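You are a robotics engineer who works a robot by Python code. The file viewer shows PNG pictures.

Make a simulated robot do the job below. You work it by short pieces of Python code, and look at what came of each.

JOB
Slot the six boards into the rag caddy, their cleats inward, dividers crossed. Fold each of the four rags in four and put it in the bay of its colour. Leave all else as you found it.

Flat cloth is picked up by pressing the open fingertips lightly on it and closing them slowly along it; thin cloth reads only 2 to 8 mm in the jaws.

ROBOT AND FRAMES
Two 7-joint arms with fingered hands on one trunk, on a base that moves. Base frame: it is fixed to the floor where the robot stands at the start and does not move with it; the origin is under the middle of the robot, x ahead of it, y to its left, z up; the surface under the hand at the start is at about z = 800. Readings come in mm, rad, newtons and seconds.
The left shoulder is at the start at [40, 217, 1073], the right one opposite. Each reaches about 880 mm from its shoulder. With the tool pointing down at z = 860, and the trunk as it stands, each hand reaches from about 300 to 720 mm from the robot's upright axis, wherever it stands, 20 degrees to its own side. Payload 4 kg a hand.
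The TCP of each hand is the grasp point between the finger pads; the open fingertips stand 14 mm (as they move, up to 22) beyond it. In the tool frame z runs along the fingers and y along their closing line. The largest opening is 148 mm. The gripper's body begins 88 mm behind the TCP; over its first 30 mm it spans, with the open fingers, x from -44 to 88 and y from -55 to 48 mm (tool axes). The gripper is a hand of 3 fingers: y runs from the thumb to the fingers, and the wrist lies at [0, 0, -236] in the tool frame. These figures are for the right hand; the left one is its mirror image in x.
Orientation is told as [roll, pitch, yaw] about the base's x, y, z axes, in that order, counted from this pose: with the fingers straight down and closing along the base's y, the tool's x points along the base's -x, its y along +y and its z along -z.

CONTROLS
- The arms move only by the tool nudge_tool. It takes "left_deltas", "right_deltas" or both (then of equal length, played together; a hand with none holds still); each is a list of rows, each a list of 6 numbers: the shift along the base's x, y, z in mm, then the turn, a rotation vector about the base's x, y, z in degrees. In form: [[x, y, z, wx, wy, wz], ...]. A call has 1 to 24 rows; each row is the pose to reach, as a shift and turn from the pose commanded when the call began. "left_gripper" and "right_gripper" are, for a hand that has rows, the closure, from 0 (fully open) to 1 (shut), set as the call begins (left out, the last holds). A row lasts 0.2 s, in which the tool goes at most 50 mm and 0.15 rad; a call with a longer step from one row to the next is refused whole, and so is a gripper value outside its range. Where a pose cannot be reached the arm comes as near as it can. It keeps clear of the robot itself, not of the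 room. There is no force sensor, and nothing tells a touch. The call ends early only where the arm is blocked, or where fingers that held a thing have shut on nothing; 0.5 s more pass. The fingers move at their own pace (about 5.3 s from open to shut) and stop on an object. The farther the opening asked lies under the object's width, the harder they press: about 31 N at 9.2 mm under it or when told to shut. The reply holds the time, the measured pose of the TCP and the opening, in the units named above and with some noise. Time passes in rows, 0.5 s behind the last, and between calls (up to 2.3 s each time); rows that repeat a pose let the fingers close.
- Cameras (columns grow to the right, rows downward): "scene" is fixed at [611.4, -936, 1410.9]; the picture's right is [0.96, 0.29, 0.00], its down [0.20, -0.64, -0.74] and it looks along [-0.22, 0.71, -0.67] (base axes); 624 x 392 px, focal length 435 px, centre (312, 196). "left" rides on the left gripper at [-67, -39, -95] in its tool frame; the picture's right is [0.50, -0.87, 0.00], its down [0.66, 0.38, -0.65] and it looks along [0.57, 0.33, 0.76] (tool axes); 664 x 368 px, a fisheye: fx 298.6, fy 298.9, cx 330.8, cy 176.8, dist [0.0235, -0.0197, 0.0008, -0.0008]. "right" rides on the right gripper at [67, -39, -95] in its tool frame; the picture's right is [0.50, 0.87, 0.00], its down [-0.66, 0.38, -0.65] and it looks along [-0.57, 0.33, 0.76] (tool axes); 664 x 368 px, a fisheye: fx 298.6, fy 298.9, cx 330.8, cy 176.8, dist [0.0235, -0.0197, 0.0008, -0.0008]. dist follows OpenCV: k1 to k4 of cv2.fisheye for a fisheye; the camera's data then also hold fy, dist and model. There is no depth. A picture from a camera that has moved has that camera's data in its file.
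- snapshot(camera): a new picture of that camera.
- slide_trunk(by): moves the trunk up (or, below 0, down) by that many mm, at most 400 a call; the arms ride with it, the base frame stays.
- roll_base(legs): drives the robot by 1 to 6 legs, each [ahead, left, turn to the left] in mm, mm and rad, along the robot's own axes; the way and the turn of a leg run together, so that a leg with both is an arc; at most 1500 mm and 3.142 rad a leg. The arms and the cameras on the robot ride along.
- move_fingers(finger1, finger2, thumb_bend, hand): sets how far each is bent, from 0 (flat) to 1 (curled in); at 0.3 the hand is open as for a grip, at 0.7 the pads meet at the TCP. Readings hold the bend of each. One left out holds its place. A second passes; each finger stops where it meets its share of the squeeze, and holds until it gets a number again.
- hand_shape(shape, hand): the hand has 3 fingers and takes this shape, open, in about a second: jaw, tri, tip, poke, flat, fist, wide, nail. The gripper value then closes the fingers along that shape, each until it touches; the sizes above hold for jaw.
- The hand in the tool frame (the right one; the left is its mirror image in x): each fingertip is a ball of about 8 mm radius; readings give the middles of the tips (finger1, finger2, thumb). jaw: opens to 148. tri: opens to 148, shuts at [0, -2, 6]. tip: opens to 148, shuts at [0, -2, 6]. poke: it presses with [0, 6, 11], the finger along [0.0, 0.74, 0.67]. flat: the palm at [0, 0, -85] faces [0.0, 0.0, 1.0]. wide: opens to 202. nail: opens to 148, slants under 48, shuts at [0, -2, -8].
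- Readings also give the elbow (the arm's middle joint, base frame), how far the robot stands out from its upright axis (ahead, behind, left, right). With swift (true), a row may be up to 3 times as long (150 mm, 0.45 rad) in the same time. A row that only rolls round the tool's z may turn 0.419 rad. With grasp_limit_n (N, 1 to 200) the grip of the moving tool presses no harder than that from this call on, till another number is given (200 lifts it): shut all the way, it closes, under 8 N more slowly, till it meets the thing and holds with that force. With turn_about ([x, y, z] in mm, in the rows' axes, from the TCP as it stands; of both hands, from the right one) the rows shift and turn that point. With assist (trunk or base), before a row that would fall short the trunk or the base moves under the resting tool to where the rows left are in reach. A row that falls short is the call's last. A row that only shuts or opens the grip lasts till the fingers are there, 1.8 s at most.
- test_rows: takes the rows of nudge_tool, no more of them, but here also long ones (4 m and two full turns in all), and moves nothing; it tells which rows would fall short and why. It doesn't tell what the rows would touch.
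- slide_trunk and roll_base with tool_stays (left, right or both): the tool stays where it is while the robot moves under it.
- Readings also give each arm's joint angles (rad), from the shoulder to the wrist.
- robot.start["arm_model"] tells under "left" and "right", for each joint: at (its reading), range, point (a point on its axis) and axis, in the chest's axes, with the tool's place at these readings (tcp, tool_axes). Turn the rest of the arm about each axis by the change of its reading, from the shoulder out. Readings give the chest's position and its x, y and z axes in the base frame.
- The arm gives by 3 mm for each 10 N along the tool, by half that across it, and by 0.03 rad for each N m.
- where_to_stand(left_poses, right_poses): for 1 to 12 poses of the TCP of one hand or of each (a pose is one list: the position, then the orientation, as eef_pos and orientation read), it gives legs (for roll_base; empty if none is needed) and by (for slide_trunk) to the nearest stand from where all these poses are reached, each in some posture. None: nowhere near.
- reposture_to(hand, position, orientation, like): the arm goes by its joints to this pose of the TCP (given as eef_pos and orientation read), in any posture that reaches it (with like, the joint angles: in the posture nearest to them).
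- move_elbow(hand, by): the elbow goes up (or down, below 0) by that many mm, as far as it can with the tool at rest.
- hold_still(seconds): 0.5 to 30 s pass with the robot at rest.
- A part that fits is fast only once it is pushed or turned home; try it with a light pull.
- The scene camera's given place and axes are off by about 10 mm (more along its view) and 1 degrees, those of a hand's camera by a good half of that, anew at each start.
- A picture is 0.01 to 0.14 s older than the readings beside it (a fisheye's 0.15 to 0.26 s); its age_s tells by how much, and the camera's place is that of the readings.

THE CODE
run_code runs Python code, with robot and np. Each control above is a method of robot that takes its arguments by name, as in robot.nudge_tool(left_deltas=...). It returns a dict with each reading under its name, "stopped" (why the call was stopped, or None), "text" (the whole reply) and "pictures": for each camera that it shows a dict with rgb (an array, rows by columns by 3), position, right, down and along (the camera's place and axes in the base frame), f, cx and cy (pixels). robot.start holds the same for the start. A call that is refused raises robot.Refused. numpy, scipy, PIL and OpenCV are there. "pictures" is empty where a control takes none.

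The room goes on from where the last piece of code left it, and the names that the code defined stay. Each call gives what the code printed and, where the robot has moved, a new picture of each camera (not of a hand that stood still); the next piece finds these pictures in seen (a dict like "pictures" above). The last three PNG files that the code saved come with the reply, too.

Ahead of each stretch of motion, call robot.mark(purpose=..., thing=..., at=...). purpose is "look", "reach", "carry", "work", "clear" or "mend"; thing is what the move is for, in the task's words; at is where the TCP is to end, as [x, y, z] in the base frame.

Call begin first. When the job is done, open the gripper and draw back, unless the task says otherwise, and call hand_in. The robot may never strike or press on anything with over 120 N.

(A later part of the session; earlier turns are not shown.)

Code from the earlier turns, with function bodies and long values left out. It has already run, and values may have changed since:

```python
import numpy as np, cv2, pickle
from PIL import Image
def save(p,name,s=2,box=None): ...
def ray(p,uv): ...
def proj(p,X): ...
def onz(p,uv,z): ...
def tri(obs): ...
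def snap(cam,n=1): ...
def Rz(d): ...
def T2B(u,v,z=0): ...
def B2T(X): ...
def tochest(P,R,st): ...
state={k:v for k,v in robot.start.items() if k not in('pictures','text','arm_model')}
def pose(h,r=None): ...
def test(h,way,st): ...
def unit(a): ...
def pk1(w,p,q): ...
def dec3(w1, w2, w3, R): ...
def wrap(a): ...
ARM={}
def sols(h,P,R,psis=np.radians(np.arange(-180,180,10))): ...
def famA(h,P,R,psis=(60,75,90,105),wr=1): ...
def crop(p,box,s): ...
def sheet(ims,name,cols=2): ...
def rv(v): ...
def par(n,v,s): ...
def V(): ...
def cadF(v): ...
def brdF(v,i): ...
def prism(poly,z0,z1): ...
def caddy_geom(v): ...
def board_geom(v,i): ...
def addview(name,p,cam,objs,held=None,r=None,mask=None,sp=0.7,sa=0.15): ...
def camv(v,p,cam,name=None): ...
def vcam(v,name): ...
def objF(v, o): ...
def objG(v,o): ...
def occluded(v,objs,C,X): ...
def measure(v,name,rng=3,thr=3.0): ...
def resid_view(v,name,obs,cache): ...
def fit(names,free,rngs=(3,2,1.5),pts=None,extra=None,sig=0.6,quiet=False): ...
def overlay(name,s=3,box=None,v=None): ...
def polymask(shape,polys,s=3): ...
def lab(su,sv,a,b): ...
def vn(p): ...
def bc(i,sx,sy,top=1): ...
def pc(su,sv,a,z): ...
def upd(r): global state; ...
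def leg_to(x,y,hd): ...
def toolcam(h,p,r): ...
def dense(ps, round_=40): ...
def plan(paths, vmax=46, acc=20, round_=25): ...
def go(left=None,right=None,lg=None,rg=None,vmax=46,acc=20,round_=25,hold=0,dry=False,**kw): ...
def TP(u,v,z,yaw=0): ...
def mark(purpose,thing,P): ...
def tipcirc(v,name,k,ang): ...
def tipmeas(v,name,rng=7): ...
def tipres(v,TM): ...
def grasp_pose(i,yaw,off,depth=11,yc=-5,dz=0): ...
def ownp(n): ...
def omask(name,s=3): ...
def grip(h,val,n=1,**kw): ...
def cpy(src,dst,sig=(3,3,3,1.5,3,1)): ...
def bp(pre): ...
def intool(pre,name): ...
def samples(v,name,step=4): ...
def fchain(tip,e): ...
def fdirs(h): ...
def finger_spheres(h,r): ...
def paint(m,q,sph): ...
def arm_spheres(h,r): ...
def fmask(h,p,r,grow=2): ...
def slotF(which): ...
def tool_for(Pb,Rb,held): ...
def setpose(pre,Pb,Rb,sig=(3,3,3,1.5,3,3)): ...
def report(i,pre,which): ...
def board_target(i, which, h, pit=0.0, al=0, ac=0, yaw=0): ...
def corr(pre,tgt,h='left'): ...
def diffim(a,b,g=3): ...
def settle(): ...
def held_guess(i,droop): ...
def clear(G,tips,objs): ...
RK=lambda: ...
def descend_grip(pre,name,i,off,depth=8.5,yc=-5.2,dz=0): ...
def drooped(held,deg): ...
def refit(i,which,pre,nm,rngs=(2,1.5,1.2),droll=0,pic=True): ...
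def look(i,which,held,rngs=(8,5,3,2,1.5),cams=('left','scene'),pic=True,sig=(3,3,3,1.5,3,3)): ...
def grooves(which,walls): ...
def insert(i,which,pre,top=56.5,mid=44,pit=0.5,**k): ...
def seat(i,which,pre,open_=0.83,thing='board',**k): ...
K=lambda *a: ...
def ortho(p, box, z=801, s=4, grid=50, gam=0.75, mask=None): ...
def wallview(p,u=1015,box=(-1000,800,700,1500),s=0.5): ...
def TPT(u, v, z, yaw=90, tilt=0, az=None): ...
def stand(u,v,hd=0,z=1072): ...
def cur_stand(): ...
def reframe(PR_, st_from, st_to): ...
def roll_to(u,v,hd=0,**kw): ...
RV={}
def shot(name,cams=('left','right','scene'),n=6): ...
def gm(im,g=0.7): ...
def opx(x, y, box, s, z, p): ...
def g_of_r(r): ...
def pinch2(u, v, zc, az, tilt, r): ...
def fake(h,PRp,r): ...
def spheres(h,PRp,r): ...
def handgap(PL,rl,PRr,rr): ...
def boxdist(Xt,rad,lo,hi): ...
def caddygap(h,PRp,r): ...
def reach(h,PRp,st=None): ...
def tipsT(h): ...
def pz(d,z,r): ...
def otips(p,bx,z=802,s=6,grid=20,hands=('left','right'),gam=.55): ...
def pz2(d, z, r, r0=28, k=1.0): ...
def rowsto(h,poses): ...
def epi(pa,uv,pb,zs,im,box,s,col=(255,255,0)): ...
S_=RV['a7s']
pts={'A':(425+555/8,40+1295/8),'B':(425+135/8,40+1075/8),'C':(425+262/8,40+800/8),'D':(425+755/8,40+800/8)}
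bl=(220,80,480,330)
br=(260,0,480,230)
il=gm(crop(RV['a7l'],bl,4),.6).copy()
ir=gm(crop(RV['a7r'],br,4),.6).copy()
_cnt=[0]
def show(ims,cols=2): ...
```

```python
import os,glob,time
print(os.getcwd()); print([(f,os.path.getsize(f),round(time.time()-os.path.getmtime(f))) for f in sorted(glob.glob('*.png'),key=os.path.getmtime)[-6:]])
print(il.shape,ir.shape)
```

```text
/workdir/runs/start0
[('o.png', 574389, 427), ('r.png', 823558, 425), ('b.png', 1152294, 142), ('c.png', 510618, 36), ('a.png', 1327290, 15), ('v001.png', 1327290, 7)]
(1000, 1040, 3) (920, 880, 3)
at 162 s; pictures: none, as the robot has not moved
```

View /workdir/runs/start0/v001.png

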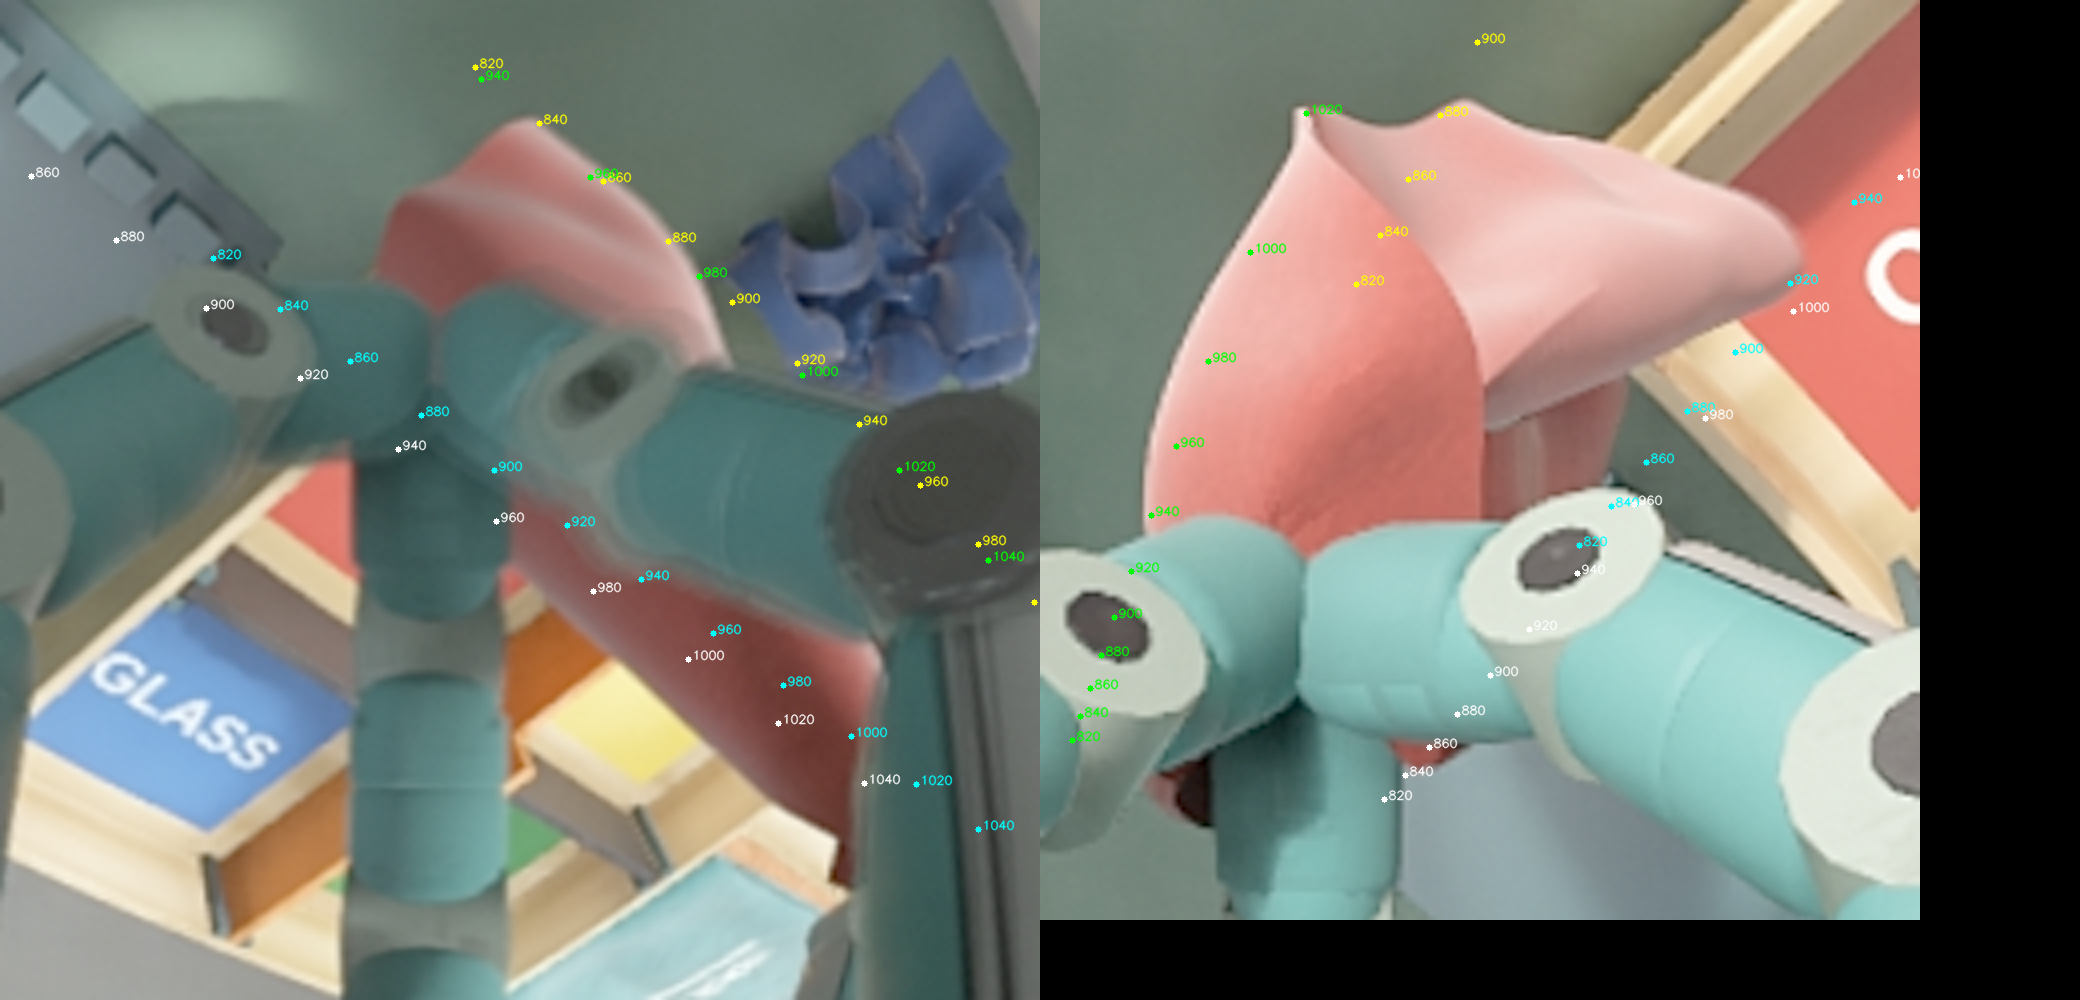

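```python
def show(ims,cols=2):
    _cnt[0]+=1; name='v%03d.png'%_cnt[0]
    sheet(ims if isinstance(ims,list) else [ims],name,cols if isinstance(ims,list) else 1)
    im=Image.open(name)
    if max(im.size)>1900:
        k=1900/max(im.size); im.resize((int(im.size[0]*k),int(im.size[1]*k)),Image.LANCZOS).save(name); print('scaled',round(k,3))
pin=tipsT('right').mean(0)-[0,0,8]; print('pin',pin)
for k,zs in (('A',(885,)),('B',(922,)),('C',(940,950,960))):
    for z in zs:
        X=B2T(onz(S_,np.array([pts[k]])-.5,z))[0]; print(k,X,np.linalg.norm(X-pin))
# C1 tip
X,e=tri([(S_,np.array([425+490/8-.5,40+290/8-.5])),(RV['a7r'],np.array([260+(1430-1040)/4,765/4]))]); print('C1',B2T(X),e,np.linalg.norm(B2T(X)-pin))
for z in (820,840,860): X=B2T(onz(RV['a7l'],np.array([[220+525/4,80+118/4]]),z))[0]; print('C3?',X,np.linalg.norm(X-pin))
show([gm(crop(RV['a5s'],(470,110,600,290),6),.6),ortho(RV['a5l'],(780,1000,-60,200),z=802,s=4,gam=.6)])
```

```text
pin [ 770.8    8.3 1120.7]
A [821.7  -0.1 885. ] 241.2441803482105
B [728.6 -33.7 922. ] 207.41368621974533
C [713.8  55.8 940. ] 195.3234211737347
C [718.1  40.9 950. ] 181.60561500556184
C [722.3  26.  960. ] 168.78794768854218
C1 [ 739.7   34.9 1084. ] [2.3, 6.5] 54.955803291678
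C3? [812.3  49.3 820. ] 306.2906146855672
C3? [811.4  59.5 840. ] 288.1770773742884
C3? [810.5  69.6 860. ] 270.71232965187323
scaled 0.913
at 162 s; pictures: v002.png
```

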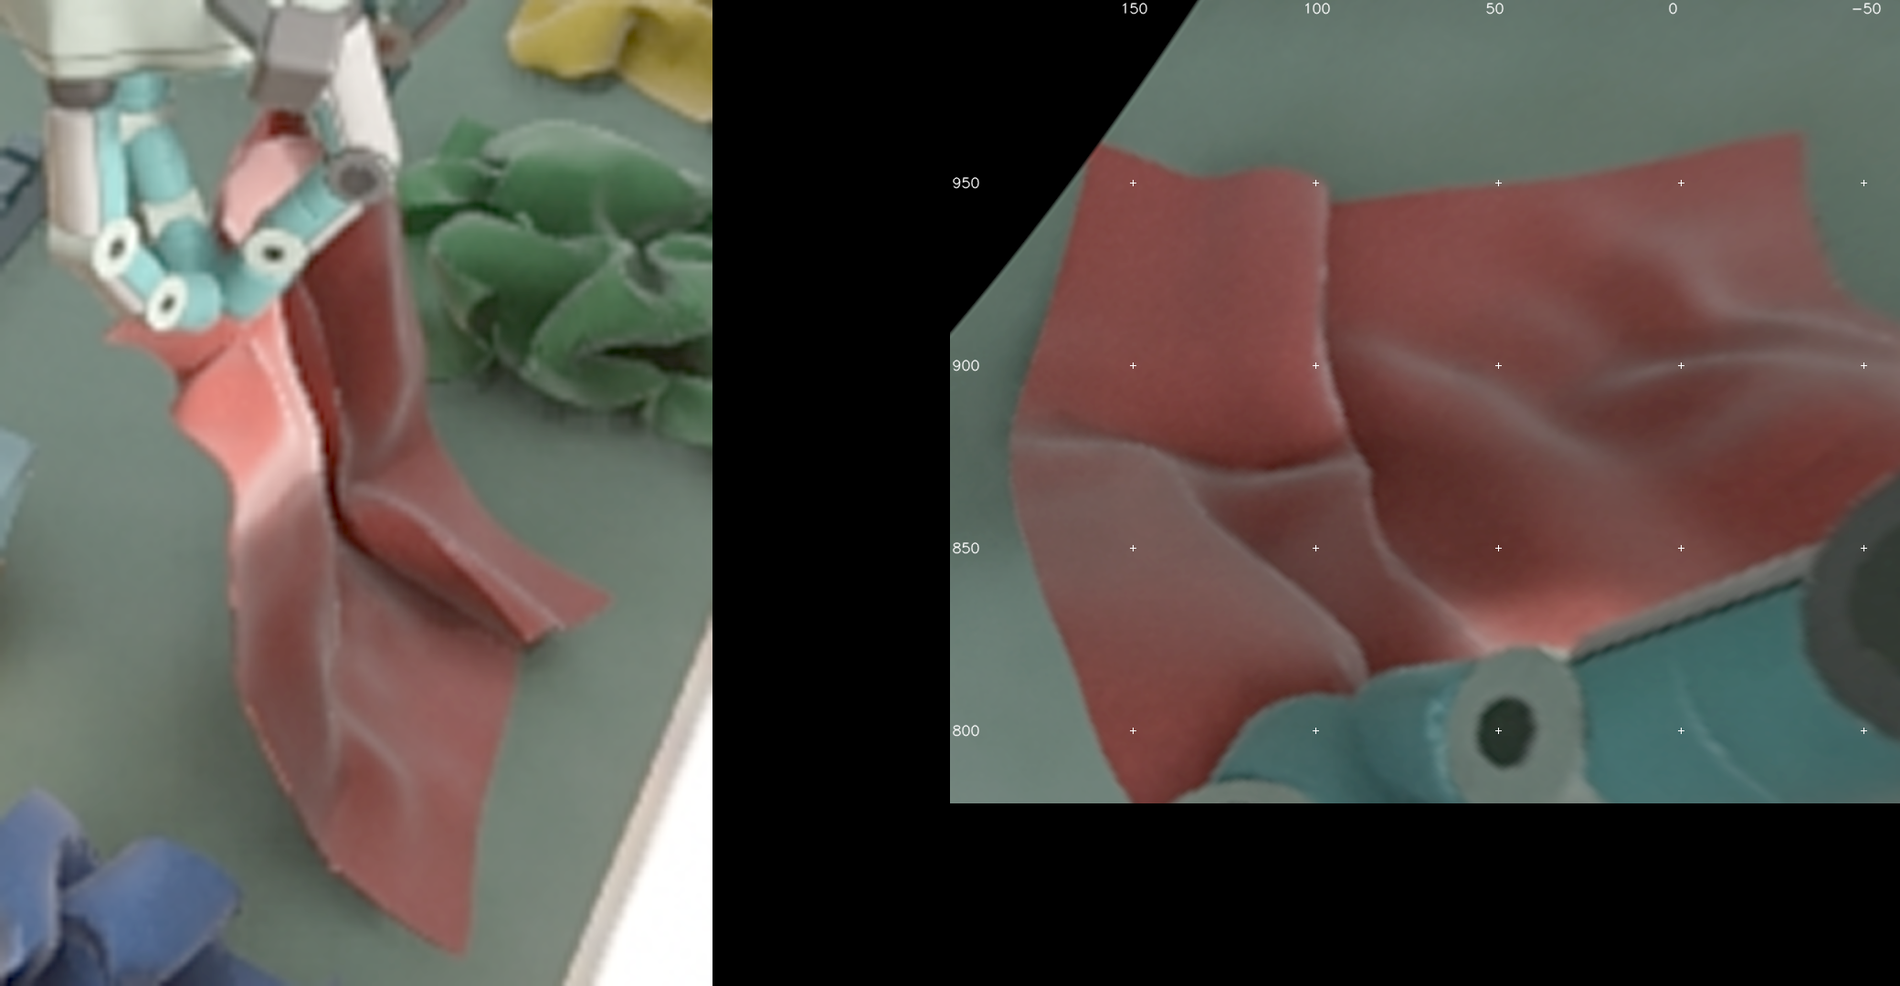

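```python
for tl,az in ((65,-15),(55,-20),(65,-30)):
    Lp=TPT(615,80,990,180+az,tl,az); Pc,Rc=tochest(*Lp,cur_stand())
    print(tl,az,round(reach('left',Lp)),[(ps,q.round(2).tolist(),round(m,2)) for ps,q,m in sols('left',Pc,Rc,np.radians([60,90,120])) if q[0]>0 and q[2]<0])
Lp=TPT(615,85,995,160,62,-20)
mid=TPT(680,175,1075,118,35,-15)
t=go(left=[mid,Lp],dry=True)
```

```text
65 -15 330 [(60, [2.01, 0.22, -1.98, 2.29, 1.13, -1.75, 1.04], np.float64(0.22)), (90, [1.6, 0.3, -1.54, 2.29, 1.23, -2.14, 0.8], np.float64(0.22)), (120, [1.19, 0.2, -1.11, 2.29, 1.23, -2.48, 0.54], np.float64(0.22)), (120, [1.19, 0.2, -1.11, 2.29, 2.44, 2.48, 1.74], np.float64(0.22))]
55 -20 349 [(60, [2.09, 0.29, -1.96, 2.22, 1.21, -1.42, 0.72], np.float64(0.29)), (60, [2.09, 0.29, -1.96, 2.22, -2.74, 1.42, 3.05], np.float64(0.13)), (90, [1.67, 0.35, -1.49, 2.22, 1.37, -1.89, 0.56], np.float64(0.29)), (120, [1.27, 0.23, -1.04, 2.22, 1.48, -2.4, 0.45], np.float64(0.29)), (120, [1.27, 0.23, -1.04, 2.22, 2.8, 2.4, 1.78], np.float64(0.06))]
65 -30 323 [(60, [2.04, 0.38, -2.06, 2.32, 0.79, -1.32, 0.75], np.float64(0.2)), (90, [1.6, 0.48, -1.55, 2.32, 0.98, -1.62, 0.37], np.float64(0.2)), (120, [1.17, 0.36, -1.04, 2.32, 1.09, -1.95, 0.06], np.float64(0.2))]
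13 rows; left hand would fall short: row 13 (row 13: joint 5, 7 at its end (1 is at the shoulder); short by 10.0 mm and 0.07 rad; another posture of the arm reaches the last pose; with assist the robot looks for a place from which the rows are in reach)
left fingertips at the last pose, as now bent (base frame): [[601.0, -154.0, 990.0], [603.0, -157.0, 999.0], [609.0, -148.0, 994.0]]
at 164 s; pictures: scene, left
```

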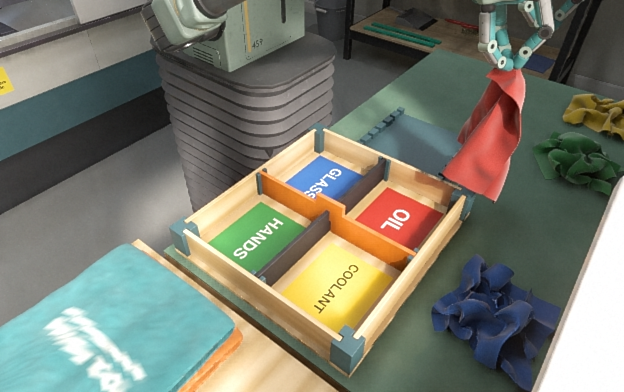

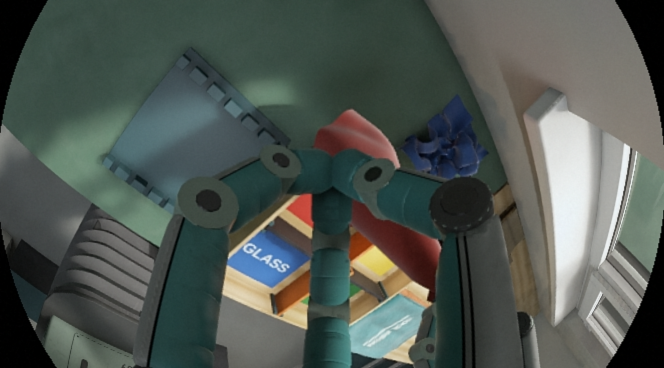

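```python
print(ARM['left']['lim'].round(2))
C2=np.array([716,48,945.])
def best(h,PRp,st=None,psis=(45,60,75,90,105)):
    Pc,Rc=tochest(*PRp,st or cur_stand()); o=[(m,ps,q) for ps,q,m in sols(h,Pc,Rc,np.radians(psis)) if q[0]>0.3 and q[2]<0 and q[5]>0 and q[1]<1.5 and q[4]<0.3]
    if not o: return None
    m,ps,q=max(o,key=lambda x:x[0]); return (round(m,2),ps,q.round(2).tolist())
for az in (-10,-30,-50,-70,-90):
    for tl in (45,55,65):
        Lp=TPT(*C2,180+az,tl,az); Lq=(Lp[0]-Lp[1][:,2]*90,Lp[1])
        print(az,tl,best('left',Lq),best('left',Lp))
```

```text
[[-1.1  3. ]
 [-0.4  2.6]
 [-2.6  2.6]
 [ 0.   2.5]
 [-2.9  2.9]
 [-2.9  2.9]
 [-3.   3. ]]
-10 45 (np.float64(0.52), 60, [2.11, 0.17, -1.89, 1.87, -2.34, 1.42, 2.84]) (np.float64(0.47), 60, [1.96, 0.1, -1.98, 1.66, -2.4, 1.26, 2.83])
-10 55 (np.float64(0.3), 45, [2.23, 0.08, -2.11, 2.04, -2.56, 1.32, -3.01]) (np.float64(0.26), 45, [2.08, 0.02, -2.21, 1.78, -2.6, 1.16, -3.03])
-10 65 None None
-30 45 (np.float64(0.58), 60, [2.15, 0.34, -1.99, 1.92, -2.17, 0.97, 2.61]) (np.float64(0.54), 60, [1.97, 0.23, -2.03, 1.69, -2.24, 0.88, 2.61])
-30 55 (np.float64(0.24), 60, [2.1, 0.39, -2.04, 2.1, -2.62, 1.02, 2.95]) (np.float64(0.21), 60, [1.94, 0.26, -2.06, 1.82, -2.65, 0.9, 2.94])
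-30 65 None None
-50 45 (np.float64(0.72), 75, [1.96, 0.51, -1.81, 1.8, -1.84, 0.87, 1.88]) (np.float64(0.75), 75, [1.81, 0.36, -1.82, 1.6, -1.93, 0.8, 1.89])
-50 55 (np.float64(0.56), 75, [1.92, 0.61, -1.86, 1.95, -2.15, 0.67, 2.21]) (np.float64(0.64), 75, [1.77, 0.42, -1.85, 1.71, -2.22, 0.61, 2.22])
-50 65 (np.float64(0.38), 105, [1.34, 0.68, -1.23, 2.05, -2.49, 0.97, 1.95]) (np.float64(0.33), 105, [1.32, 0.48, -1.3, 1.78, -2.53, 0.86, 1.94])
-70 45 (np.float64(0.93), 90, [1.75, 0.53, -1.55, 1.51, -1.52, 1.1, 1.0]) (np.float64(0.77), 90, [1.63, 0.37, -1.56, 1.39, -1.6, 1.0, 1.04])
-70 55 (np.float64(0.89), 90, [1.68, 0.64, -1.57, 1.62, -1.41, 0.83, 1.01]) (np.float64(0.85), 90, [1.58, 0.45, -1.57, 1.47, -1.49, 0.75, 1.06])
-70 65 (np.float64(0.83), 90, [1.59, 0.72, -1.57, 1.69, -1.24, 0.59, 0.9]) (np.float64(0.9), 90, [1.52, 0.5, -1.58, 1.52, -1.32, 0.51, 0.97])
-90 45 (np.float64(0.78), 90, [1.74, 0.38, -1.56, 1.05, -1.27, 1.45, 0.2]) (np.float64(0.67), 90, [1.63, 0.27, -1.56, 1.04, -1.29, 1.29, 0.29])
-90 55 (np.float64(0.87), 90, [1.67, 0.46, -1.57, 1.1, -1.06, 1.31, 0.11]) (np.float64(0.73), 90, [1.58, 0.33, -1.57, 1.08, -1.08, 1.15, 0.2])
-90 65 (np.float64(0.92), 90, [1.58, 0.52, -1.57, 1.12, -0.85, 1.21, -0.03]) (np.float64(0.77), 90, [1.52, 0.37, -1.58, 1.1, -0.85, 1.05, 0.04])
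at 164 s; pictures: none, as the robot has not moved
```

```python
Lp=TPT(*C2,180-40,50,-40); Lq=(Lp[0]-Lp[1][:,2]*85,Lp[1]); print(B2T(Lq[0]))
t=go(left=[Lq],dry=True)
# clearance of hand and camera from the rag's axis and the other hand on the way
pl=plan({'left':[pose('left'),Lq]})['left']
print([round(handgap(x,35,pose('right'),9)) for x in pl])
if 'every row' in t:
    mark('mend','red rag',Lq[0])
    go(left=[Lq],lg=g_of_r(36),vmax=36)
    settle(); print(state['left_fingertips'])
    shot('a8',n=3)
    show([gm(crop(RV['a8l'],(0,0,664,368),2),.6),gm(crop(RV['a8s'],(400,20,560,215),4),.7)],1)
```

```text
[666.1  89.9 999.6]
11 rows; every row is in reach
left fingertips at the last pose, as now bent (base frame): [[649.0, -167.0, 995.0], [653.0, -173.0, 1004.0], [659.0, -166.0, 999.0]]
[79, 72, 66, 64, 64, 68, 75, 84, 94, 105, 111]
left rows 13 T [665.7  89.3 999.6] err [-0.6 -0.4 -0. ] [0.32, 0.09, 0.21] gap 56.2 q [1.36, 0.42, -1.0, 1.97, -2.69, 1.72, 1.74]
[[-32.2, 17.8, 5.8], [31.0, 17.8, 5.9], [0.3, -35.7, 6.4]]
at 171 s; pictures: scene, left, v003.png
```

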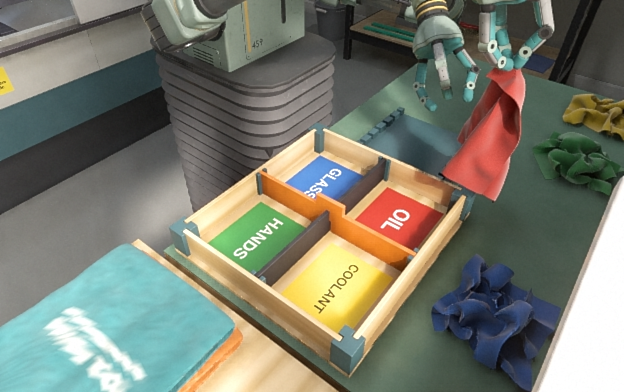

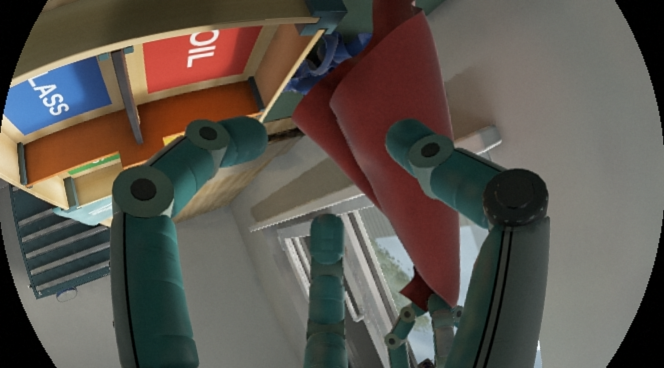

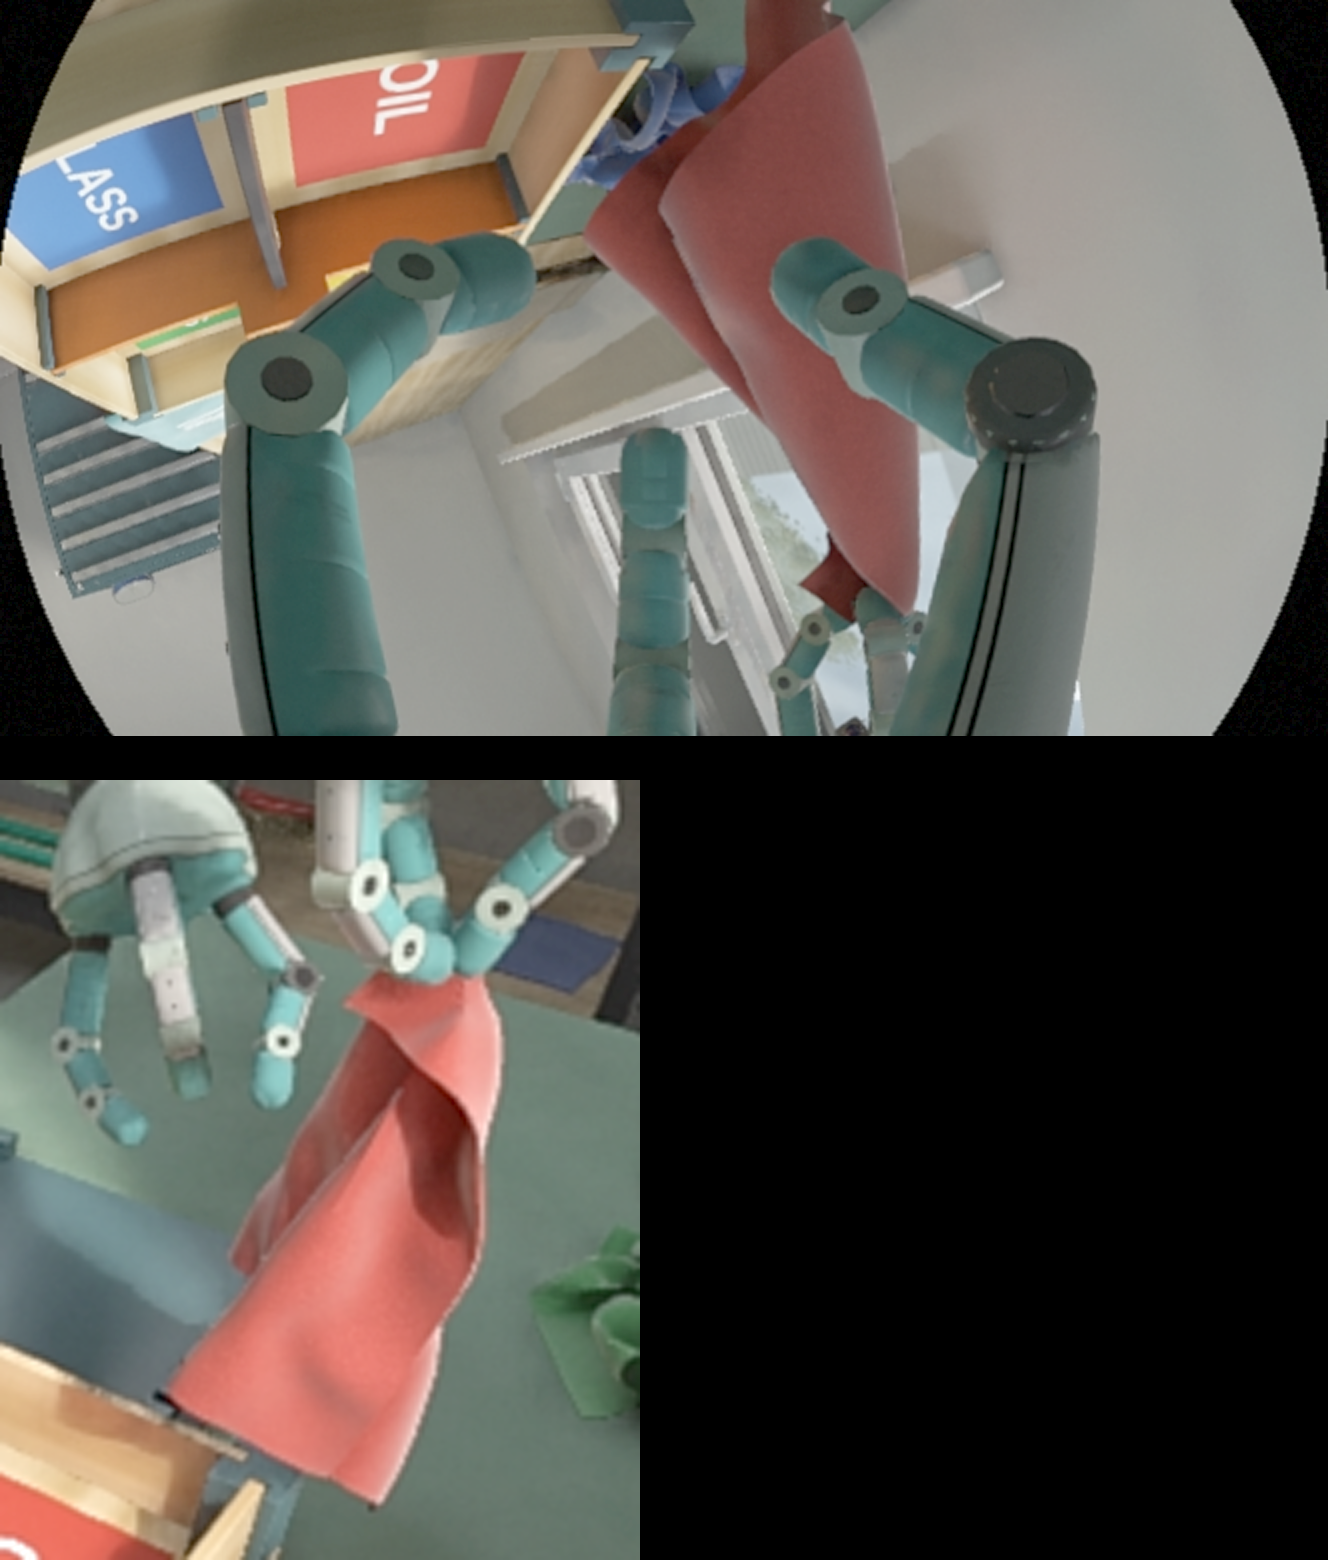

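```python
pl_=camv(V(),snap('left',8),'left'); ps_=camv(V(),snap('scene',8),'scene'); pr_=camv(V(),snap('right',6),'right')
show([gm(crop(pl_,(280,0,440,220),5),.55),gm(crop(ps_,(445,90,505,165),14),.7)])
X,e=tri([(pl_,np.array([330.5,102])),(ps_,np.array([425+262/8-.5,40+800/8-.5]))]); print(B2T(X),e,np.linalg.norm(B2T(X)-pin))
X,e=tri([(pl_,np.array([292,116])),(ps_,np.array([425+135/8-.5,40+1075/8-.5]))]); print(B2T(X),e,np.linalg.norm(B2T(X)-pin))
X,e=tri([(pl_,np.array([399.5,291])),(ps_,np.array([425+490/8-.5,40+290/8-.5]))]); print('C1',B2T(X),e,np.linalg.norm(B2T(X)-pin))
X,e=tri([(pl_,np.array([422,12])),(RV['a7l'],np.array([220+400/4,80+200/4]))]); print('fold',B2T(X),e,np.linalg.norm(B2T(X)-pin))
X,e=tri([(pl_,np.array([422,12])),(RV['a7l'],np.array([220+525/4,80+118/4]))]); print('fold2',B2T(X),e,np.linalg.norm(B2T(X)-pin))
```

```text
[717.3  44.  948. ] [0.2, 0.1] 184.33519221244293
[729.9 -36.7 924.6] [0.4, 0.2] 205.32257364001677
C1 [ 746.4   -4.7 1104. ] [0.5, 0.3] 32.32395129820492
fold [765.2 107.6 920.6] [0.6, 0.4] 223.40851778317202
fold2 [808.2  86.3 897.7] [2.7, 1.8] 239.1619255294595
at 171 s; pictures: v004.png
```

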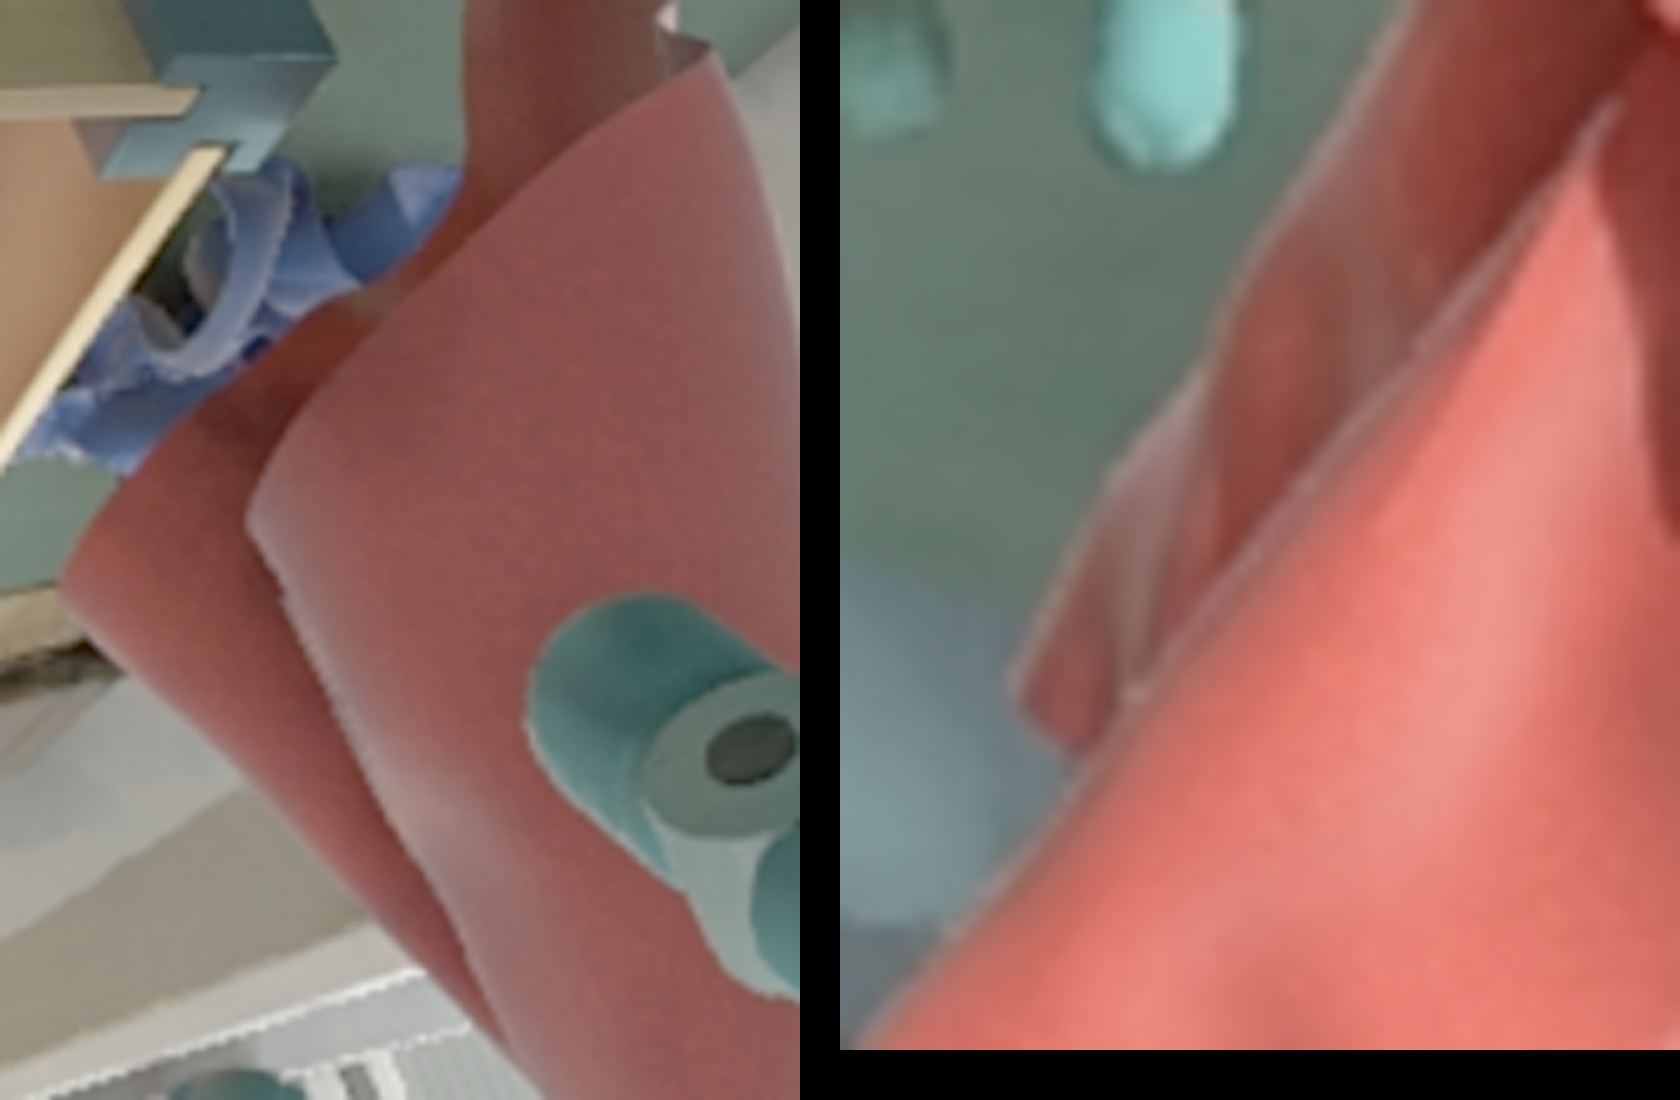

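```python
P_,R_=pose('right'); pinB=T2B(*pin)
Q=Rz(-45); Rp=(pinB+Q@(P_-pinB),Q@R_)
tgtL=TPT(770,63,957,180-40,52,-40); Lq=(tgtL[0]-tgtL[1][:,2]*65,tgtL[1]); print(B2T(Lq[0]),handgap(Lq,36,Rp,9),handgap(tgtL,36,Rp,9))
t=go(left=[Lq],right=[Rp],dry=True)
if 'every row' in t:
    mark('mend','red rag',Lq[0])
    go(left=[Lq],right=[Rp],vmax=25,acc=6)
    upd(robot.hold_still(seconds=1.0))
    shot('a9',n=3)
    show([gm(crop(RV['a9l'],(0,0,664,368),2),.6),gm(crop(RV['a9s'],(420,20,580,215),4),.7)],1)
```

```text
[730.8  95.9 997. ] 84.62111458361665 87.83110005615507
8 rows; right hand would fall short: row 6, 7, 8 (row 6: the arm is stretched; short by 2.0 mm and 0.122 rad; the last pose is in reach with the trunk moved by 50.0 mm; with assist the robot looks for a place from which the rows are in reach)
left fingertips at the last pose, as now bent (base frame): [[691.0, -182.0, 968.0], [709.0, -216.0, 1018.0], [748.0, -174.0, 993.0]]
right fingertips at the last pose, as now bent (base frame): [[710.0, -284.0, 1128.0], [722.0, -275.0, 1127.0], [720.0, -290.0, 1130.0]]
at 171 s; pictures: scene
```

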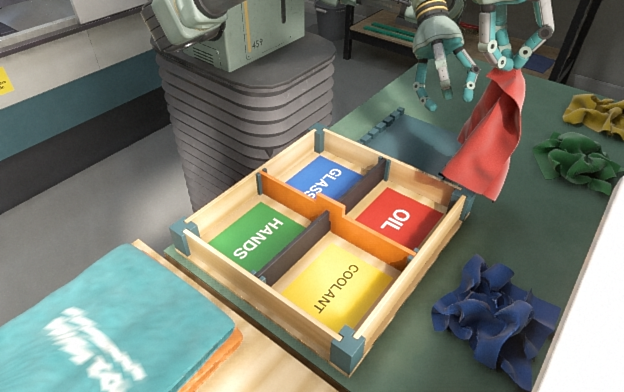

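```python
Rp=TPT(770,7,1130,53,18,8)
t=go(left=[Lq],right=[Rp],dry=True)
if 'every row' in t:
    mark('mend','red rag',Lq[0])
    go(left=[Lq],right=[Rp],vmax=25,acc=6)
    upd(robot.hold_still(seconds=1.0))
    shot('a9',n=3)
    show([gm(crop(RV['a9l'],(0,0,664,368),2),.6),gm(crop(RV['a9s'],(420,20,580,215),4),.7)],1)
```

```text
7 rows; every row is in reach
left fingertips at the last pose, as now bent (base frame): [[691.0, -182.0, 968.0], [709.0, -216.0, 1018.0], [748.0, -174.0, 993.0]]
right fingertips at the last pose, as now bent (base frame): [[710.0, -285.0, 1127.0], [722.0, -276.0, 1129.0], [720.0, -291.0, 1130.0]]
left rows 14 T [731.4  96.  997.3] err [ 0.6 -0.1  0.3] [-0.1, 0.14, -0.1] gap 56.2 q [1.33, 0.39, -0.96, 1.74, -2.63, 1.56, 1.59]
right rows 14 T [ 770.     6.8 1129.7] err [-0.1 -0.2 -0.3] [0.09, -0.06, 0.21] gap 15.4 q [2.09, 0.06, -1.78, 0.55, -1.9, 1.98, 0.47]
at 176 s; pictures: scene, right, left, v005.png
```

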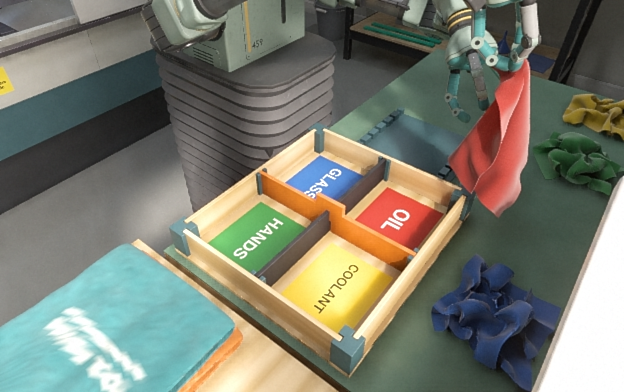

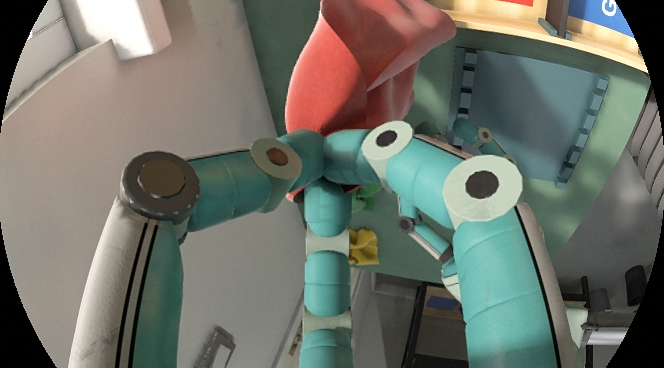

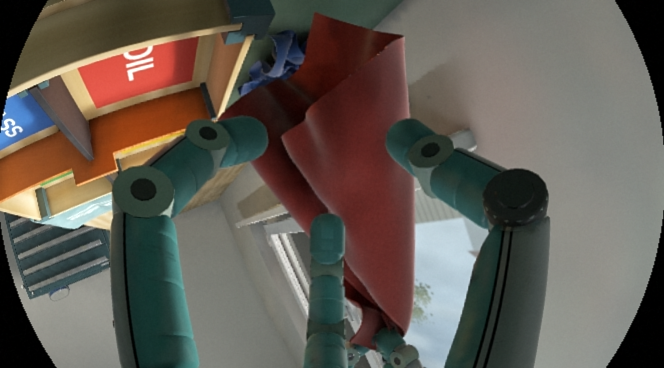

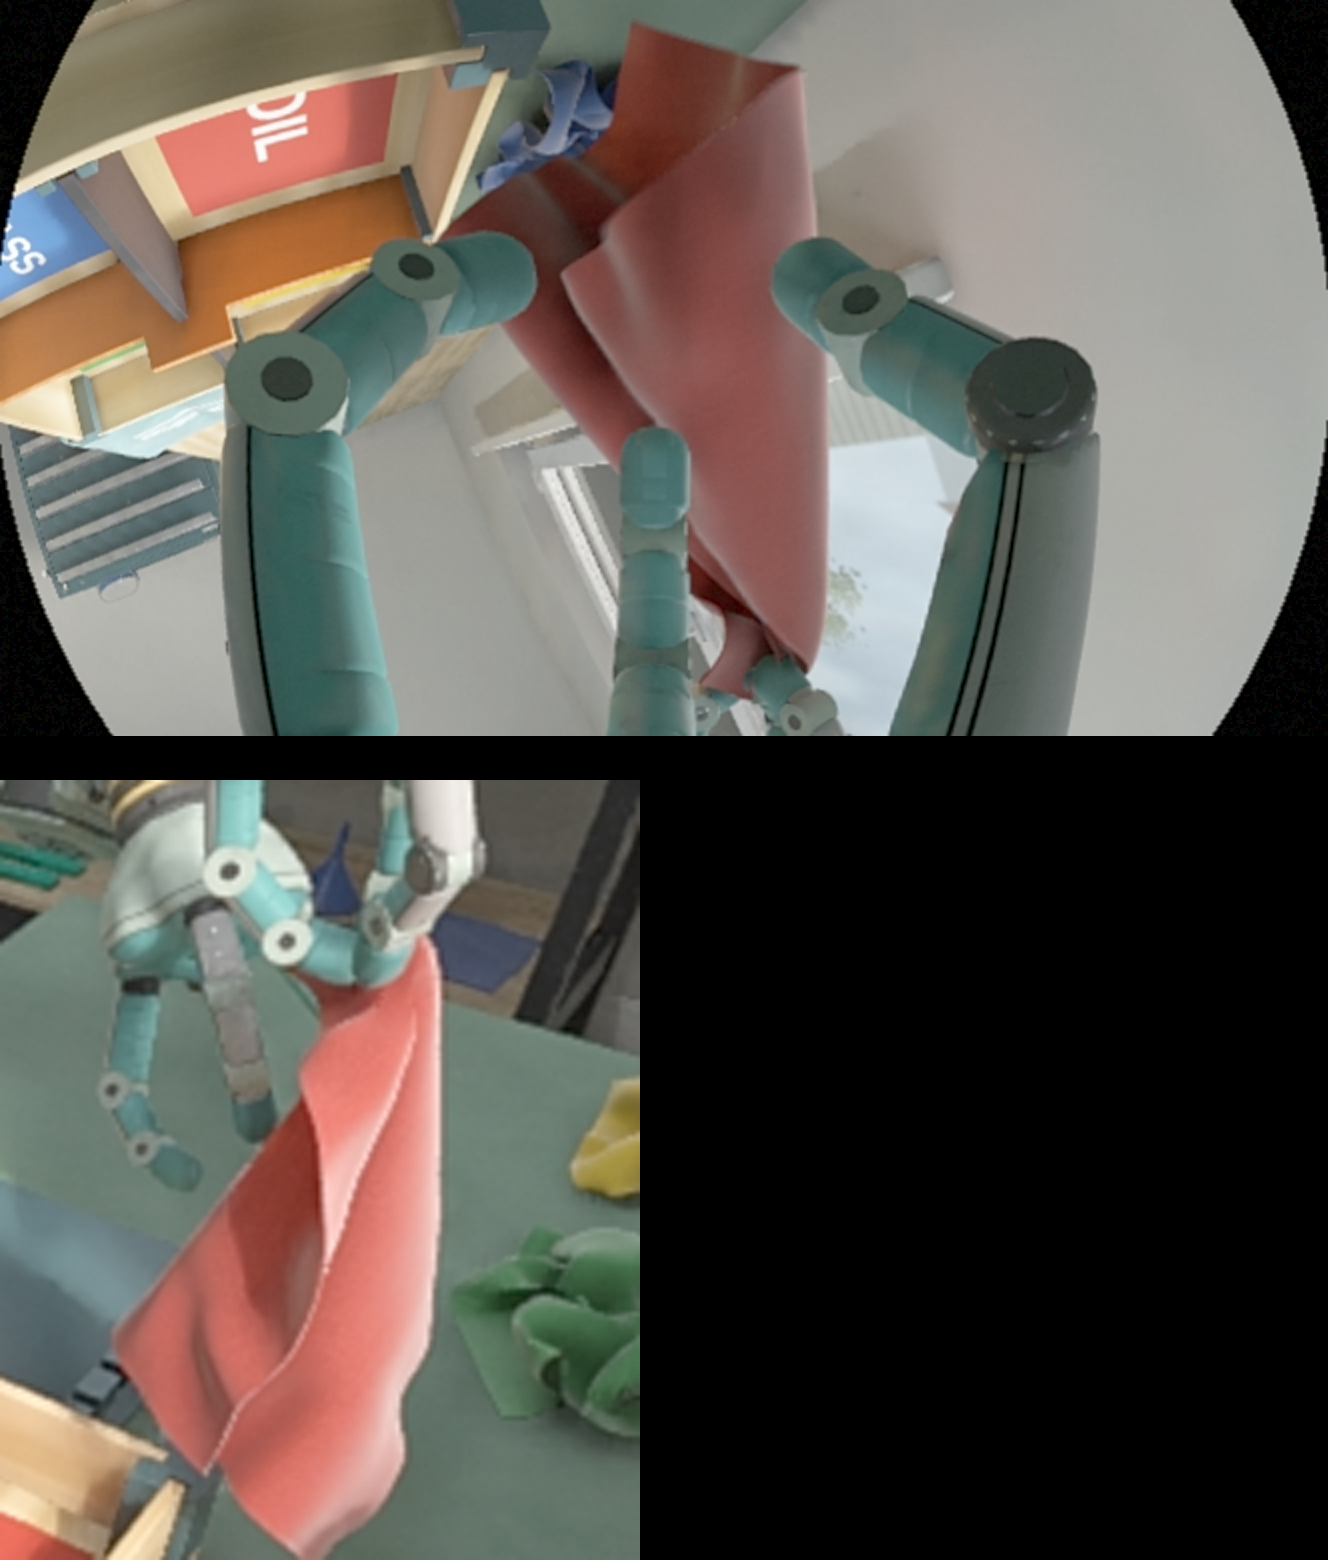

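```python
pl_=camv(V(),snap('left',6),'left'); pr_=camv(V(),snap('right',6),'right'); ps_=camv(V(),snap('scene',6),'scene')
bl=(230,0,430,220); br=(270,0,500,230)
il=gm(crop(pl_,bl,4),.55).copy(); ir=gm(crop(pr_,br,4),.6).copy()
def epid(pa,uv,pb,ds,im,box,s,col=(255,255,0)):
    for d in ds:
        X=pa['position']+ray(pa,np.array([uv],float))[0]*d; q=proj(pb,X)[0]; c=(int((q[0]-box[0]+.5)*s),int((q[1]-box[1]+.5)*s))
        cv2.circle(im,c,3,col,-1); cv2.putText(im,str(d),(c[0]+4,c[1]),0,0.45,col,1,cv2.LINE_AA)
epid(pl_,(281,135.5),pr_,range(130,240,10),ir,br,4)
epid(pl_,(302,115),pr_,range(130,240,10),ir,br,4,(0,255,255))
show([il,ir])
pin=tipsT('right').mean(0)-[0,0,8]; print(pin,state['right_fingertips'])
for d in range(140,220,10):
    X=B2T(pl_['position']+ray(pl_,np.array([[281,135.5]]))[0]*d); print(d,X,round(np.linalg.norm(X-pin)))
```

```text
[ 771.6    7.8 1120.2] [[5.5, 1.2, 2.1], [-8.2, 4.7, 1.7], [-0.3, -7.8, 2.1]]
140 [727.6  80.7 967.9] 174
150 [731.7  71.8 965.9] 172
160 [735.8  63.  963.8] 170
170 [739.9  54.1 961.8] 168
180 [744.   45.2 959.8] 167
190 [748.1  36.3 957.8] 167
200 [752.3  27.4 955.7] 167
210 [756.4  18.5 953.7] 168
at 176 s; pictures: v006.png
```

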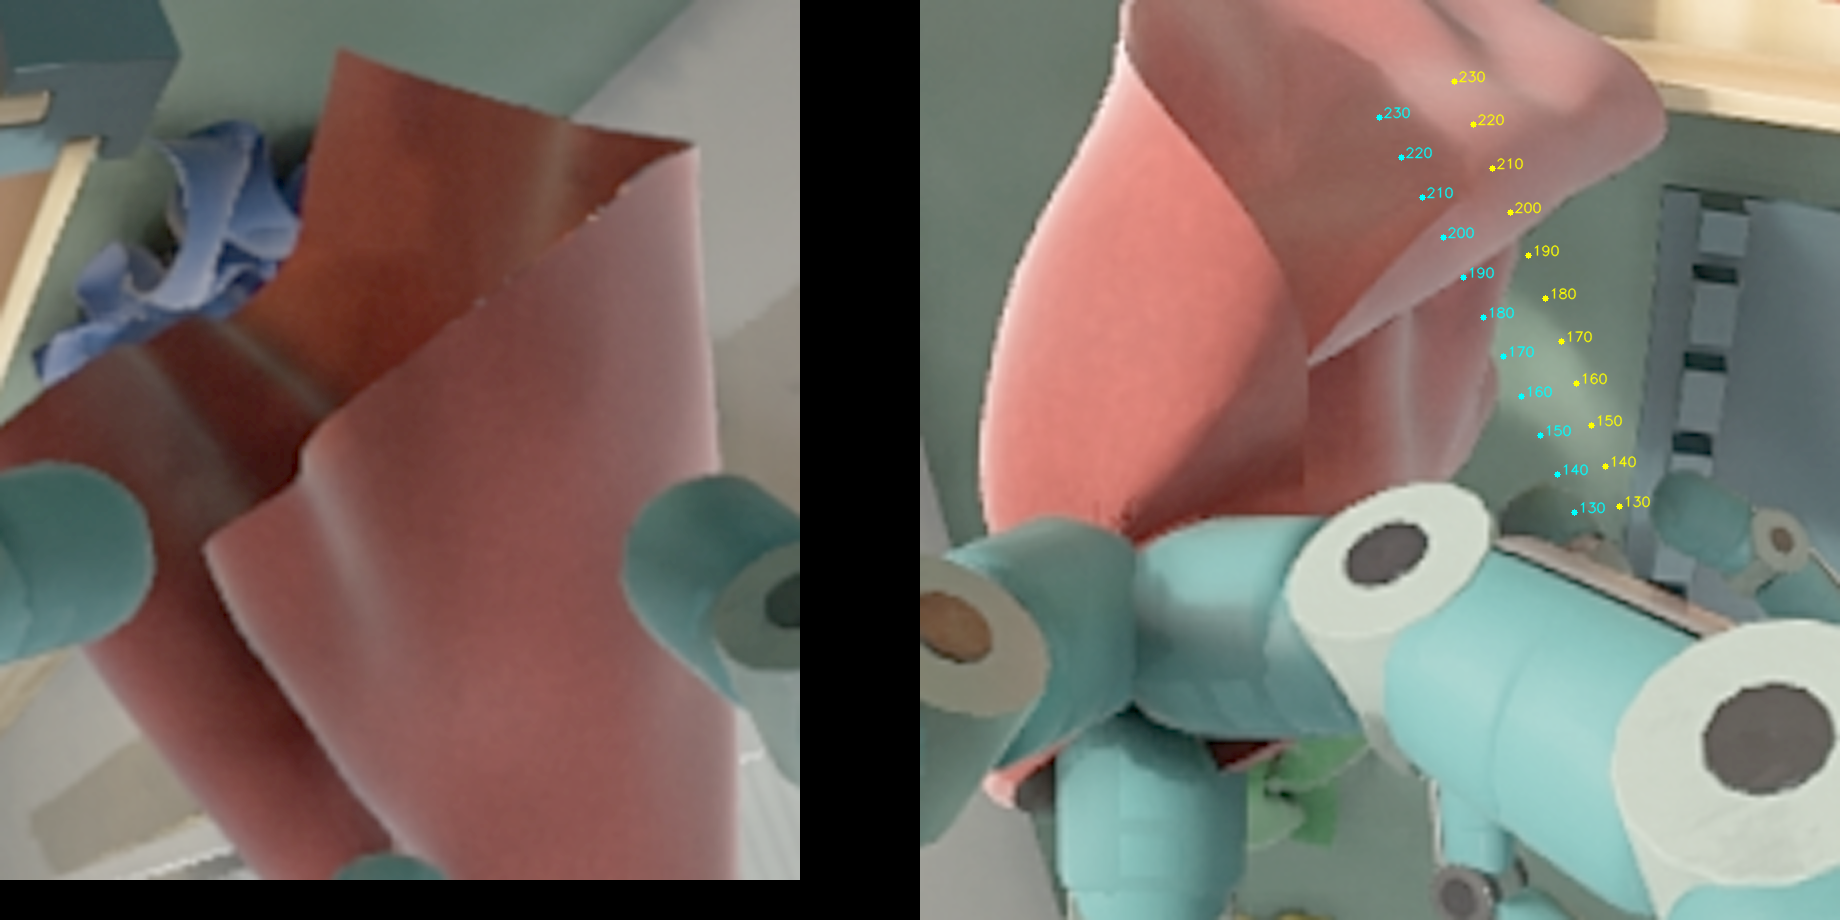

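```python
ap=B2T(pl_['position']+ray(pl_,np.array([[304.5,115]]))[0]*168); print(ap)
d_=(pin-ap)/np.linalg.norm(pin-ap); tg=ap+15*d_+np.array([6.5,-4.2,0]); print(tg)
tgtL=TPT(*tg,180-38,52,-38)
t=go(left=[tgtL],dry=True)
if 'every row' in t:
    mark('mend','red rag',tgtL[0])
    go(left=[tgtL],vmax=20,acc=7)
    shot('b1',n=3)
    show([gm(crop(RV['b1l'],(200,20,470,280),3),.6),gm(crop(RV['b1r'],(270,0,500,260),3),.6)])
```

```text
[753.1  64.6 956.7]
[761.2  55.5 970.8]
3 rows; every row is in reach
left fingertips at the last pose, as now bent (base frame): [[703.0, -232.0, 942.0], [722.0, -265.0, 992.0], [760.0, -222.0, 967.0]]
left rows 5 T [761.5  55.6 970.4] err [ 0.4  0.  -0.4] [-0.3, -0.09, 0.04] gap 56.2 q [1.34, 0.28, -1.05, 1.58, -2.67, 1.43, 1.67]
at 178 s; pictures: scene, left, v007.png
```

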